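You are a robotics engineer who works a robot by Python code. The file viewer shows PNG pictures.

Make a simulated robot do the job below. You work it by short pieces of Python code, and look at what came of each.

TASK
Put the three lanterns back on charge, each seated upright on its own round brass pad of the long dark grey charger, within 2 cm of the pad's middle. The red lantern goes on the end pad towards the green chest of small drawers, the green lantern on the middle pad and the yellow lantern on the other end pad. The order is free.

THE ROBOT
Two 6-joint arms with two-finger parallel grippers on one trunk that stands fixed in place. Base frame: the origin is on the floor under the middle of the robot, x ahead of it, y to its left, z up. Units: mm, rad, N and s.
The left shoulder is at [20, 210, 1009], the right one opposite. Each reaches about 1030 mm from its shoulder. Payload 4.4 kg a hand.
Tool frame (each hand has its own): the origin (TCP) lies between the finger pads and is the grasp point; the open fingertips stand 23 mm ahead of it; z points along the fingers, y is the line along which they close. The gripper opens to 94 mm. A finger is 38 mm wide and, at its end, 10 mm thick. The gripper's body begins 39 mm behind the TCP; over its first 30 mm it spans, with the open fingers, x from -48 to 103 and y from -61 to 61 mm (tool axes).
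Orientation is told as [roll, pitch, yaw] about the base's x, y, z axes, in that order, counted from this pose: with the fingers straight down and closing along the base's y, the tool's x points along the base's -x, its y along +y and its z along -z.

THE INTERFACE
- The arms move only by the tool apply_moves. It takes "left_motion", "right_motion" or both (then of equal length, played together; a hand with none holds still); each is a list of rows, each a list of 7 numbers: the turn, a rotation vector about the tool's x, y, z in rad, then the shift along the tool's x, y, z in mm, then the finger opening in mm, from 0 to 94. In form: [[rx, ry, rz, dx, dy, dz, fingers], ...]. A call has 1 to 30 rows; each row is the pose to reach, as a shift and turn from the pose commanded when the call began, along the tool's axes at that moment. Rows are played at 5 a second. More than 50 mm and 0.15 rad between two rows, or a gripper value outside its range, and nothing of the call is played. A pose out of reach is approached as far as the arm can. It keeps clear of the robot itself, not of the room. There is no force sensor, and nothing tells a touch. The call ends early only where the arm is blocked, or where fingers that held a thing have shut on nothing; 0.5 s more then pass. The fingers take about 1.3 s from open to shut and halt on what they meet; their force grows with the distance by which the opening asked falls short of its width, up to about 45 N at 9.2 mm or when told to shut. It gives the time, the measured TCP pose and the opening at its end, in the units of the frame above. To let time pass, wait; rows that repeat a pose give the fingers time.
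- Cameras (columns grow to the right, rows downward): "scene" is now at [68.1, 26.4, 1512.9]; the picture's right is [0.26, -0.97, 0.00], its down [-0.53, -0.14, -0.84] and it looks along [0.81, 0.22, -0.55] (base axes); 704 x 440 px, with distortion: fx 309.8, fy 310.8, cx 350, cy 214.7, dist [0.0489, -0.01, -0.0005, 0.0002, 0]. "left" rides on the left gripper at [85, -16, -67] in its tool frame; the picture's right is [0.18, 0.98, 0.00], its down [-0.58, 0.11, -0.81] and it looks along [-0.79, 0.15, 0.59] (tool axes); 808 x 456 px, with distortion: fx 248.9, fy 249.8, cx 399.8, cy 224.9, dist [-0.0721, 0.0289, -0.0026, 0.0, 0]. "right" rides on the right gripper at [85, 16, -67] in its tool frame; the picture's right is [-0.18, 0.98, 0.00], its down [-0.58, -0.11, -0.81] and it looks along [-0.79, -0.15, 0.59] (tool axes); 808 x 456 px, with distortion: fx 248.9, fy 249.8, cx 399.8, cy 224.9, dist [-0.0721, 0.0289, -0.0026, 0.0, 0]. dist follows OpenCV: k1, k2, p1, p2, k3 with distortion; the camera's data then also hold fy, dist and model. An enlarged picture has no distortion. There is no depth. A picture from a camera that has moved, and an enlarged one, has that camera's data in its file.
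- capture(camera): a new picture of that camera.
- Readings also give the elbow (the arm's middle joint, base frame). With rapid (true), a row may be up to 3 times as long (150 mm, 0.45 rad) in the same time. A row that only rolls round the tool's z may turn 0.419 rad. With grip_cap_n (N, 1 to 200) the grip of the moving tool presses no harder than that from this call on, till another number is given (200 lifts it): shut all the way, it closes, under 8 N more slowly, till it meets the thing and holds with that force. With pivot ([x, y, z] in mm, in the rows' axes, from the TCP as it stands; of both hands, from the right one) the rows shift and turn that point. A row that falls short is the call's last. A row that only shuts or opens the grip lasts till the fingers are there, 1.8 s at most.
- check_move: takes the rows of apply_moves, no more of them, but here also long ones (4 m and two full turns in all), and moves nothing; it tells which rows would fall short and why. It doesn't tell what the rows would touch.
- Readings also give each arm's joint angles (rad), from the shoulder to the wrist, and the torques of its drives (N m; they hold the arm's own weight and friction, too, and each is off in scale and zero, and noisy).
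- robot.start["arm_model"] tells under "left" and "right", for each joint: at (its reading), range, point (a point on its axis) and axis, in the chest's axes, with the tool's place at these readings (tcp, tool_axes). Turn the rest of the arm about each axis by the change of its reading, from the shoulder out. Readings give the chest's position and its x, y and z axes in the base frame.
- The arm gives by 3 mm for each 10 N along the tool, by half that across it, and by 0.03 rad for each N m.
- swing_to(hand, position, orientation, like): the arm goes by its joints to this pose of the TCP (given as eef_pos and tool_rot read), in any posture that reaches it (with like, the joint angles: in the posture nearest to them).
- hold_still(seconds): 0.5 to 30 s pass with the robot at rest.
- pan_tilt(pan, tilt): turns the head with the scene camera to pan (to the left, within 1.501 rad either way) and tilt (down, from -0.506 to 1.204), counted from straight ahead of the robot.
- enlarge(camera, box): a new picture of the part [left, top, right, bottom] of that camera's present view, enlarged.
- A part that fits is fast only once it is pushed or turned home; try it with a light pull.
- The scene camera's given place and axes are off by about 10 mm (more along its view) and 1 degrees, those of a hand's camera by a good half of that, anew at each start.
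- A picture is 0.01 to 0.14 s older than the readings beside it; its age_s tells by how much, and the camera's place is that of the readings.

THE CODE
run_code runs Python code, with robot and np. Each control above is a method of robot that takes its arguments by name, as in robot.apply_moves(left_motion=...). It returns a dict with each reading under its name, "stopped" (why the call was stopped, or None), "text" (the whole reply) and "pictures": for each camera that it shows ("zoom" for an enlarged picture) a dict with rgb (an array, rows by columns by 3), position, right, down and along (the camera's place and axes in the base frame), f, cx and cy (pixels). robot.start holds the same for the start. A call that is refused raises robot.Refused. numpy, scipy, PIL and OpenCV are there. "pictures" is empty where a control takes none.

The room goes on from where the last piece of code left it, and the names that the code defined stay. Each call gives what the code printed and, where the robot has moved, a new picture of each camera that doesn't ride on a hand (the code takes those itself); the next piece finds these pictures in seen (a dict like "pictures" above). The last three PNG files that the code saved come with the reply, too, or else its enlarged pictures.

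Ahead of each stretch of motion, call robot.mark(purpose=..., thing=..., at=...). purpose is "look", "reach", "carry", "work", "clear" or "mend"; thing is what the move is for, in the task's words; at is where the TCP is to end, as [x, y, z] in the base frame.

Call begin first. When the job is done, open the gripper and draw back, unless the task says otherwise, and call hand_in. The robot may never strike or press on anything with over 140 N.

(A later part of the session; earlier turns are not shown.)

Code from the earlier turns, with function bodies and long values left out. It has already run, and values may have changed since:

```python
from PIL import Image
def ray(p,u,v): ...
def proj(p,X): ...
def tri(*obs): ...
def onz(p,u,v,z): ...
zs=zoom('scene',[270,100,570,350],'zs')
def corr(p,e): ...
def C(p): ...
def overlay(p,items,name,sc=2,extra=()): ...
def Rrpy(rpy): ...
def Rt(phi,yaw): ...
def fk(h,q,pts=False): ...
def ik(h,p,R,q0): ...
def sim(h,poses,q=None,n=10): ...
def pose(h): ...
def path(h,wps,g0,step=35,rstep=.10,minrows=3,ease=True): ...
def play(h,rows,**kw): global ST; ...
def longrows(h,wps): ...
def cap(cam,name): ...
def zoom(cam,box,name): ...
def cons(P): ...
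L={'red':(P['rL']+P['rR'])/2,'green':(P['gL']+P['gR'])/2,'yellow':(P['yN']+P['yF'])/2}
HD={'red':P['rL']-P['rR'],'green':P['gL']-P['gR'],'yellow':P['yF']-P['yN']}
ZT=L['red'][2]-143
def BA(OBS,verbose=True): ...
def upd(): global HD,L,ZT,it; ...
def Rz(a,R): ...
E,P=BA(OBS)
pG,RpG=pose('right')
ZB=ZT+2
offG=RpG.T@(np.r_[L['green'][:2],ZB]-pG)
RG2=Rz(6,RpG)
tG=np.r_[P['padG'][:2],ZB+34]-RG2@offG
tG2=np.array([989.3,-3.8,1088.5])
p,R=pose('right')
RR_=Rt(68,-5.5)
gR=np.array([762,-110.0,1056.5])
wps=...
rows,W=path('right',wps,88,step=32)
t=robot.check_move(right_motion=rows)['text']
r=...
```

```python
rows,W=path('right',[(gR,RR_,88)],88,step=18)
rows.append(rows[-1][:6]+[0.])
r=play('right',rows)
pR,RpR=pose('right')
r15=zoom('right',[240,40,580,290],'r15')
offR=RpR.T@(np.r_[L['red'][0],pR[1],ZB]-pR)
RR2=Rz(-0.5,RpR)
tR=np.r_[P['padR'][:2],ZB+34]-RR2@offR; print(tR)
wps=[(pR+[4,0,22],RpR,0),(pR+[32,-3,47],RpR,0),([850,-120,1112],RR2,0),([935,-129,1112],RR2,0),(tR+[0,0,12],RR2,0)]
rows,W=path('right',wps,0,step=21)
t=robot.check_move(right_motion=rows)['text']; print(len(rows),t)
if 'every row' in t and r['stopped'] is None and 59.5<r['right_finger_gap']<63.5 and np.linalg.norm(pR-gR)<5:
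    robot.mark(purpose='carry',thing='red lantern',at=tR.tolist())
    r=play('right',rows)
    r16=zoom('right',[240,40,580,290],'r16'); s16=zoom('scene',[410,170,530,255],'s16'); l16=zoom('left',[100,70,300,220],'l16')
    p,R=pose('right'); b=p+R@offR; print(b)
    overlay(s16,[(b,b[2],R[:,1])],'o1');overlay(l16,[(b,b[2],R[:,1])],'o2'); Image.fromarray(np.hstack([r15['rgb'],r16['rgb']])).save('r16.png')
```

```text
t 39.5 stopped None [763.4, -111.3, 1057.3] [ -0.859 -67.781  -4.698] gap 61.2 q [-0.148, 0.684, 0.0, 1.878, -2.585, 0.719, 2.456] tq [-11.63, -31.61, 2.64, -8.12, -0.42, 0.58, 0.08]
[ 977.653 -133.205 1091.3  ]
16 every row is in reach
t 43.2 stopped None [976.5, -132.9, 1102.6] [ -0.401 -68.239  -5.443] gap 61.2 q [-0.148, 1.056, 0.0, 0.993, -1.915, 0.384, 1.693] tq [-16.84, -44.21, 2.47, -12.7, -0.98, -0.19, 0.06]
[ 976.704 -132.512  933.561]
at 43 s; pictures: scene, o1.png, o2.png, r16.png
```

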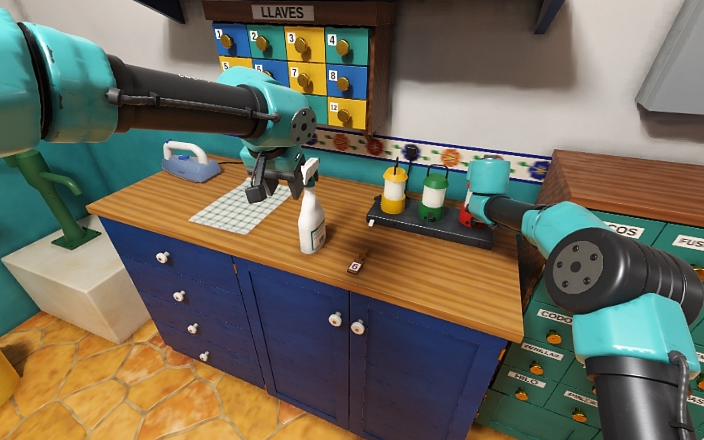

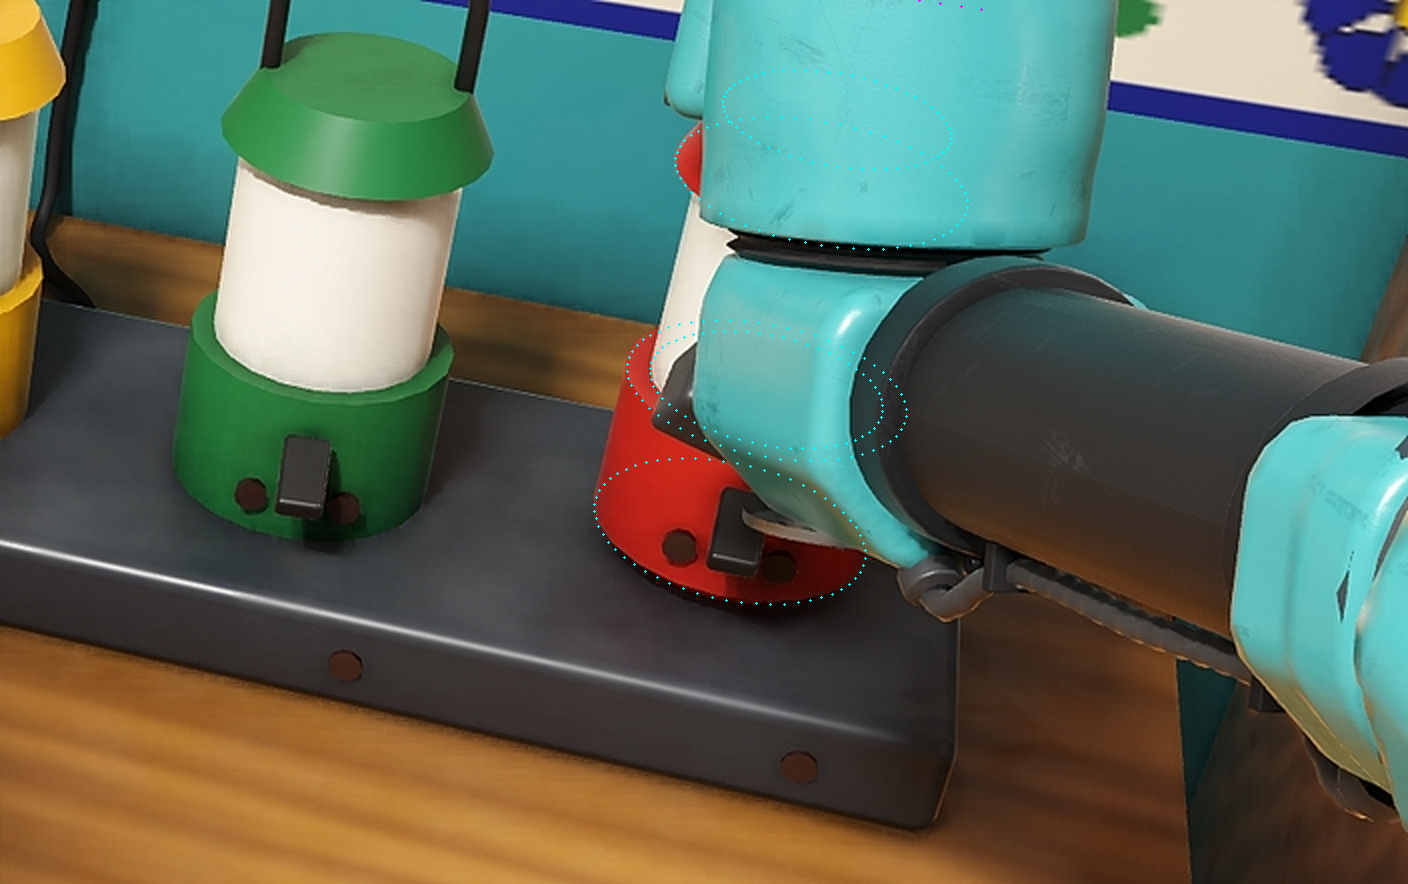

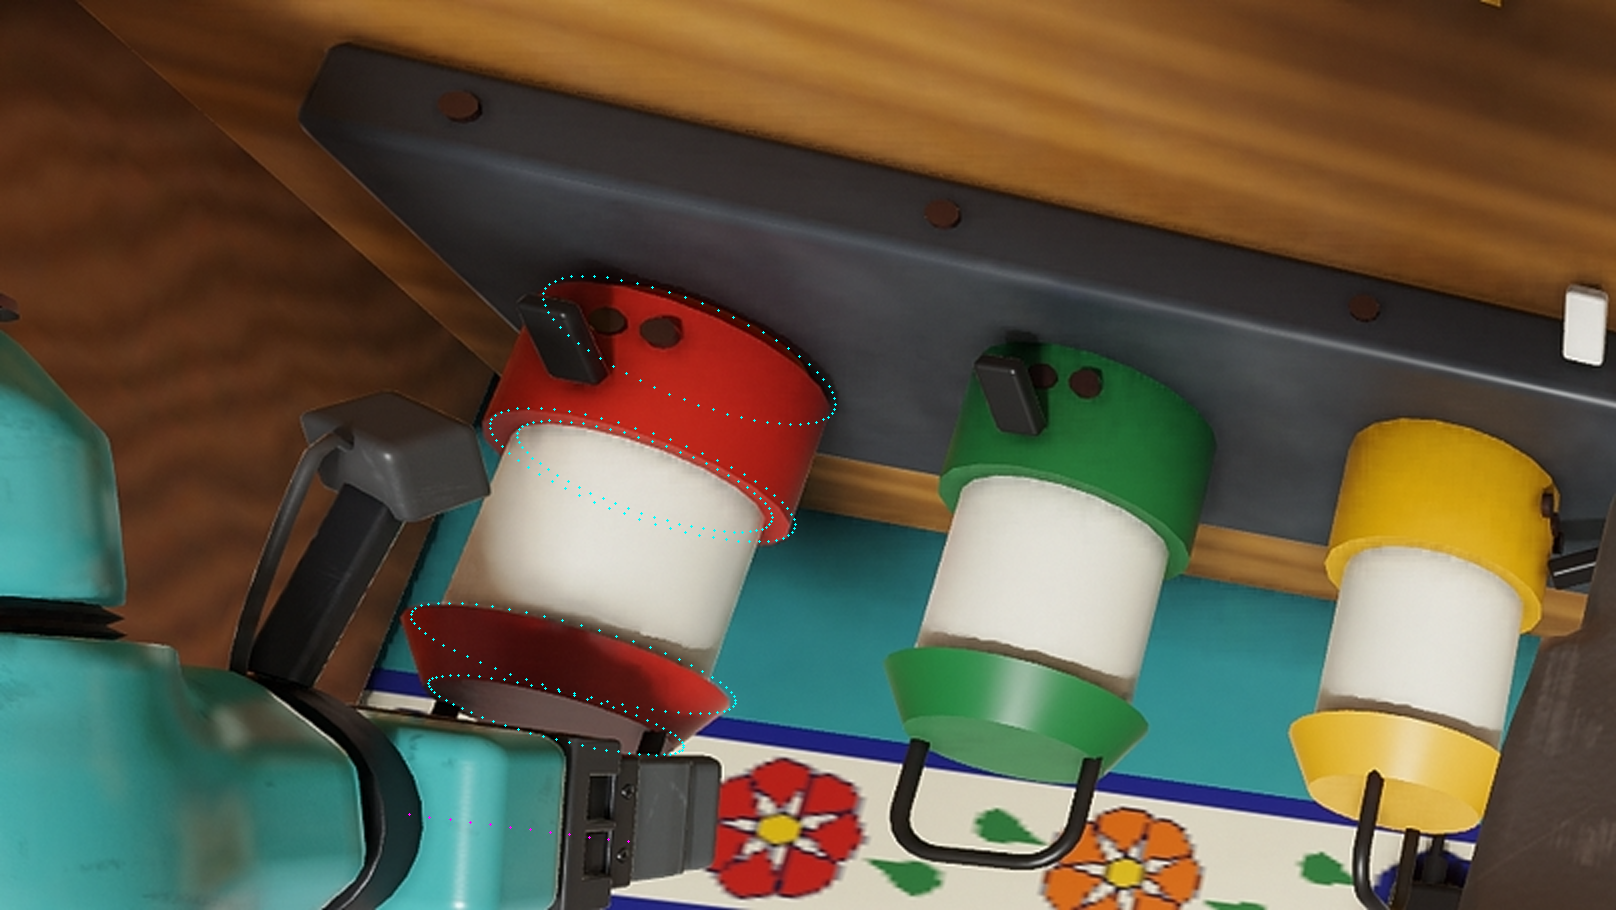

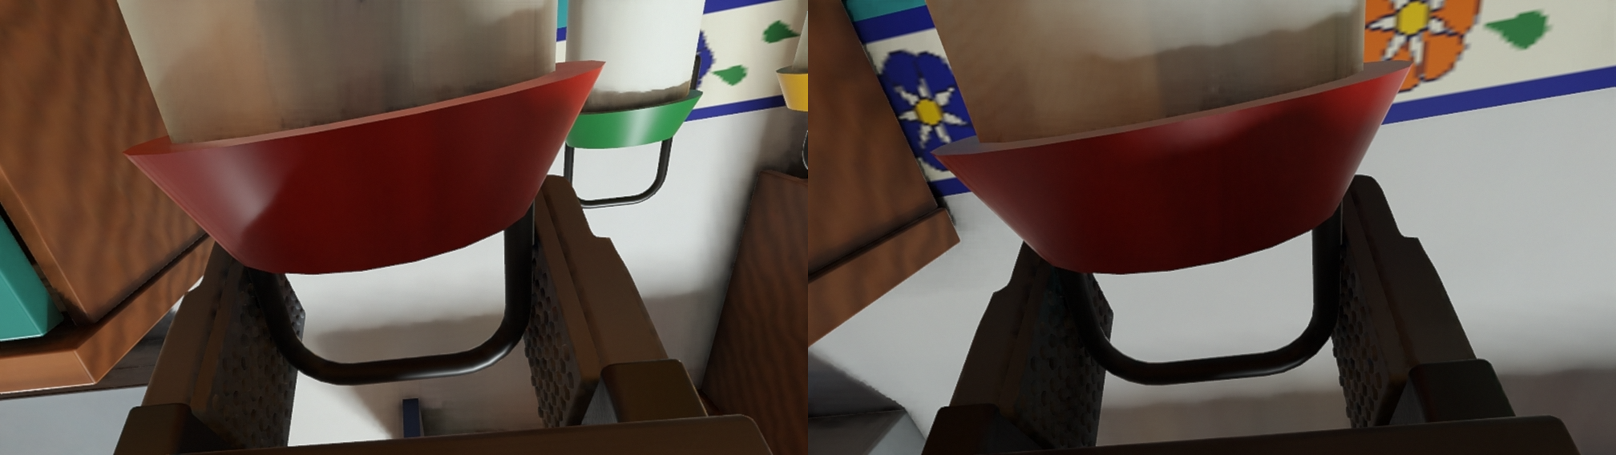

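```python
rows,W=path('right',[(tR+[-1,0.5,-1.2],RR2,0)],0,minrows=3)
r=play('right',rows)
s17=zoom('scene',[410,170,530,255],'s17'); l17=zoom('left',[100,70,300,220],'l17')
```

```text
t 44.2 stopped None [976.6, -133.1, 1092.4] [ -1.375 -67.609  -5.157] gap 61.2 q [-0.147, 1.066, 0.0, 0.997, -1.916, 0.396, 1.698] tq [-13.58, -40.61, 2.29, -9.48, -0.92, -0.2, 0.16]
at 44 s; pictures: scene, s17.png, l17.png
```

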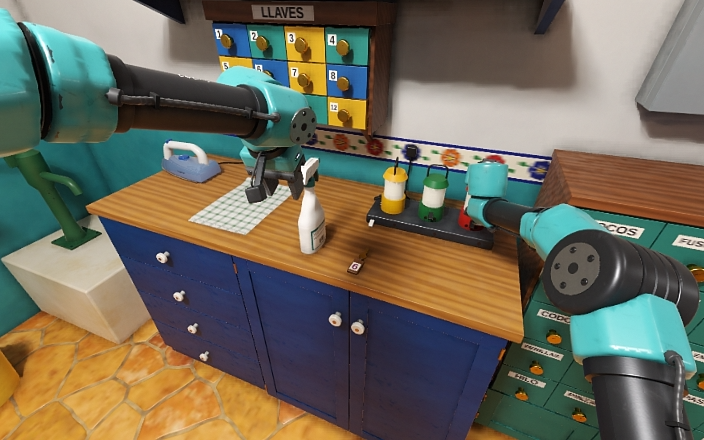

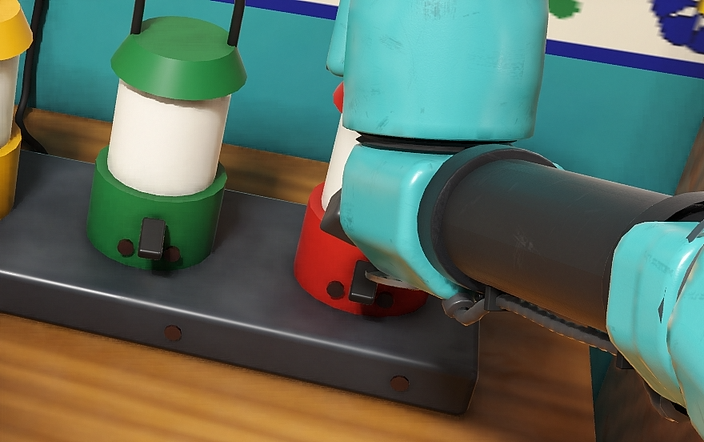

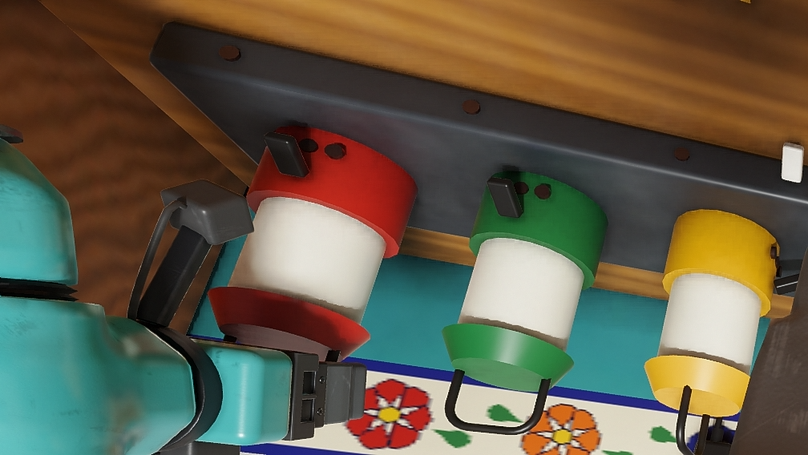

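```python
end=np.array([760,-185,1180.])
robot.mark(purpose='clear',thing='red lantern',at=end.tolist())
r=play('right',[[0,0,0,0,0,0,88.]])
p,R=pose('right')
wps=[(p-R[:,2]*65+[0,0,3],R,88),(end,Rt(52,-3),88)]
rows,W=path('right',wps,88,step=32)
t=robot.check_move(right_motion=rows)['text']; print(len(rows),t)
if 'every row' in t and r['right_finger_gap']>80:
    r=play('right',rows)
    ideal=[(P['padY'],ZB+35,np.array([1.,0,0])),(P['padG'],ZB+35,np.array([0,1.,0])),(P['padR'],ZB+35,np.array([.09,1.,0]))]
    s18=zoom('scene',[355,150,515,255],'s18'); l18=zoom('left',[100,70,340,235],'l18')
    s19=zoom('scene',[270,100,570,350],'s19')
    overlay(s18,ideal,'o1');overlay(l18,ideal,'o2')
    Image.fromarray(np.hstack([zs['rgb'],s19['rgb']])).save('cmp.png')
```

```text
t 44.9 stopped None [976.3, -133.2, 1091.0] [ -0.057 -67.437  -6.474] gap 88.2 q [-0.145, 1.066, 0.0, 0.998, -1.915, 0.393, 1.705] tq [-15.33, -42.38, 2.77, -10.85, -0.73, -0.08, -0.03]
10 every row is in reach
t 47.4 stopped None [758.4, -185.2, 1180.8] [ -0.172 -51.967  -2.521] gap 88.2 q [-0.208, 0.482, 0.0, 1.758, -1.576, 0.415, 1.452] tq [-10.8, -28.28, 2.42, -10.13, -1.23, -0.31, 0.05]
at 47 s; pictures: scene, o1.png, o2.png, cmp.png
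```

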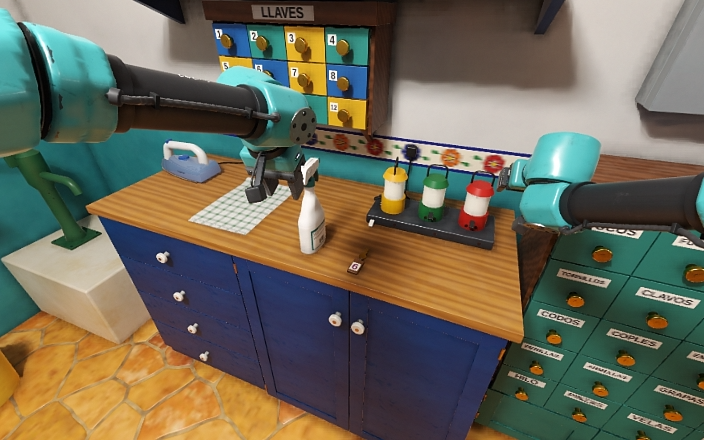

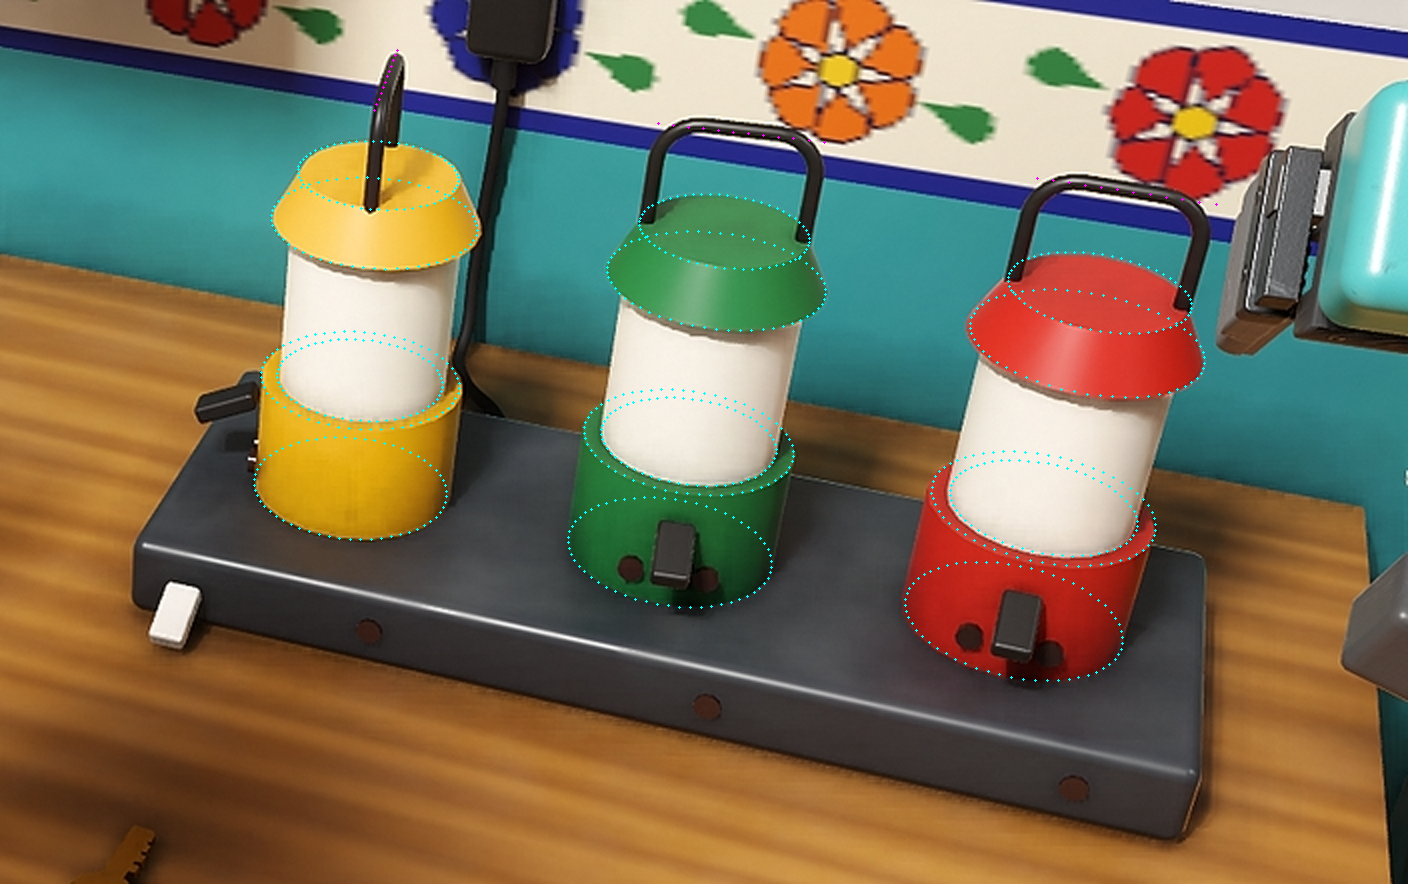

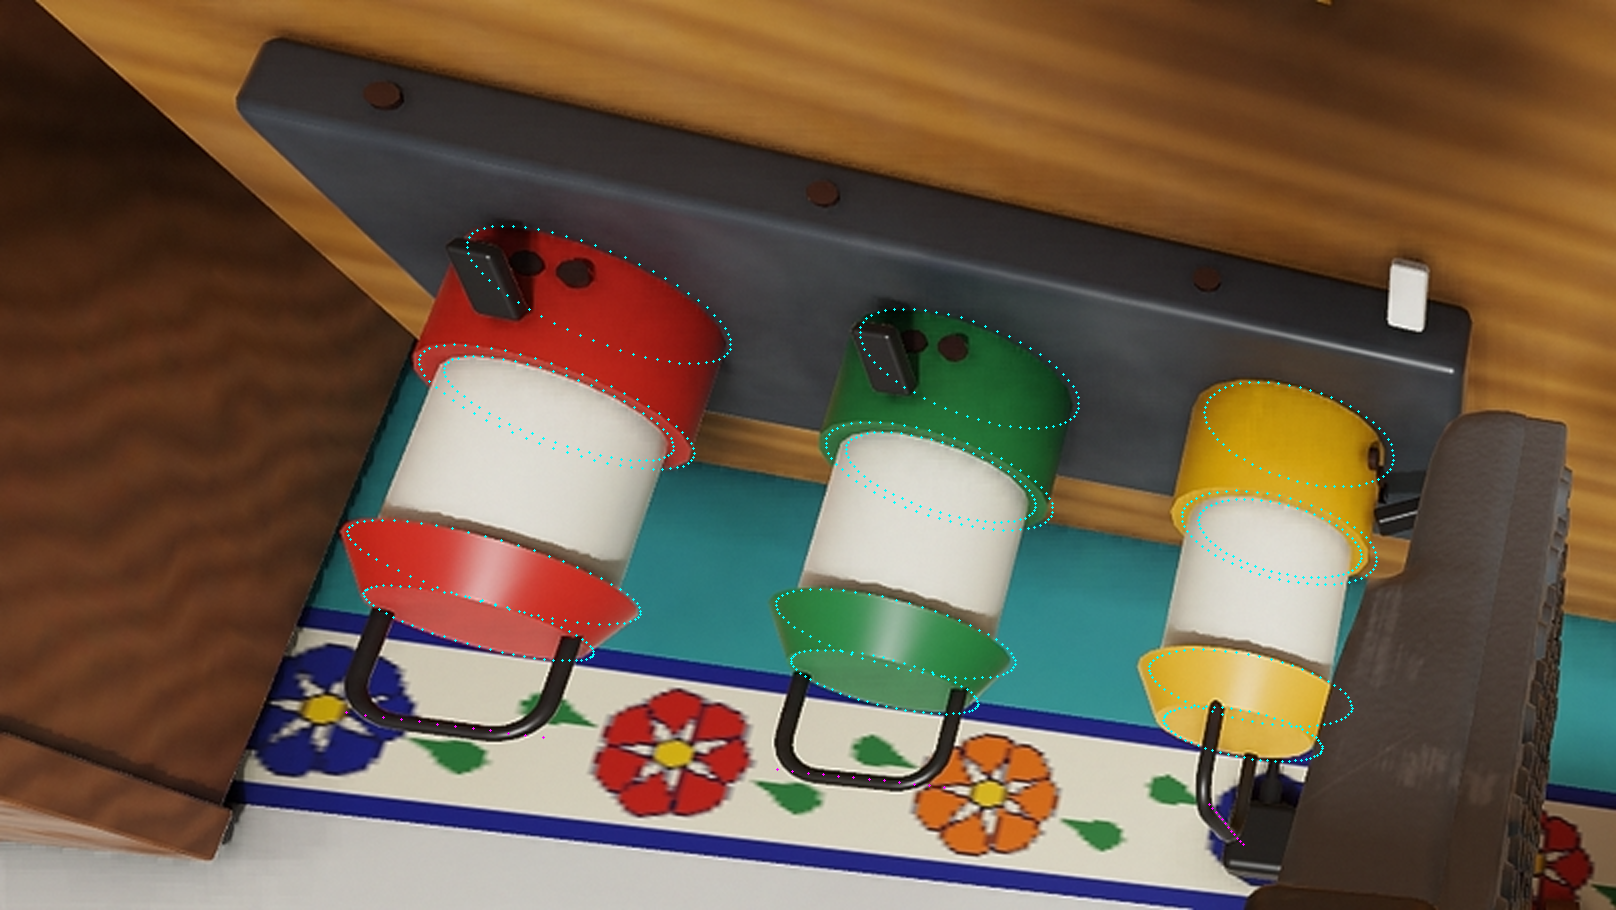

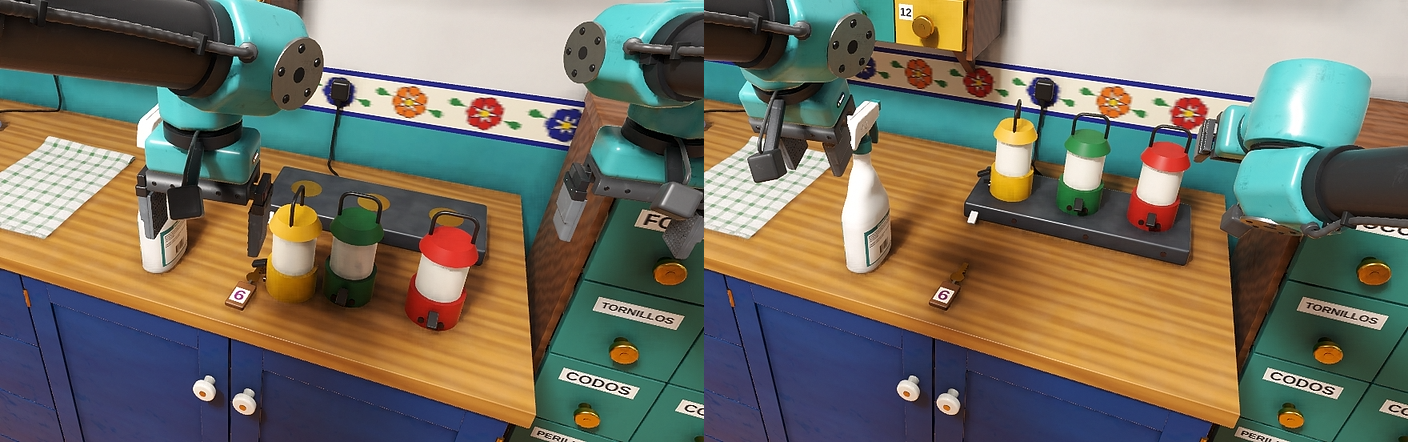

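Request:
hand_in()

```text
Handed in.
```

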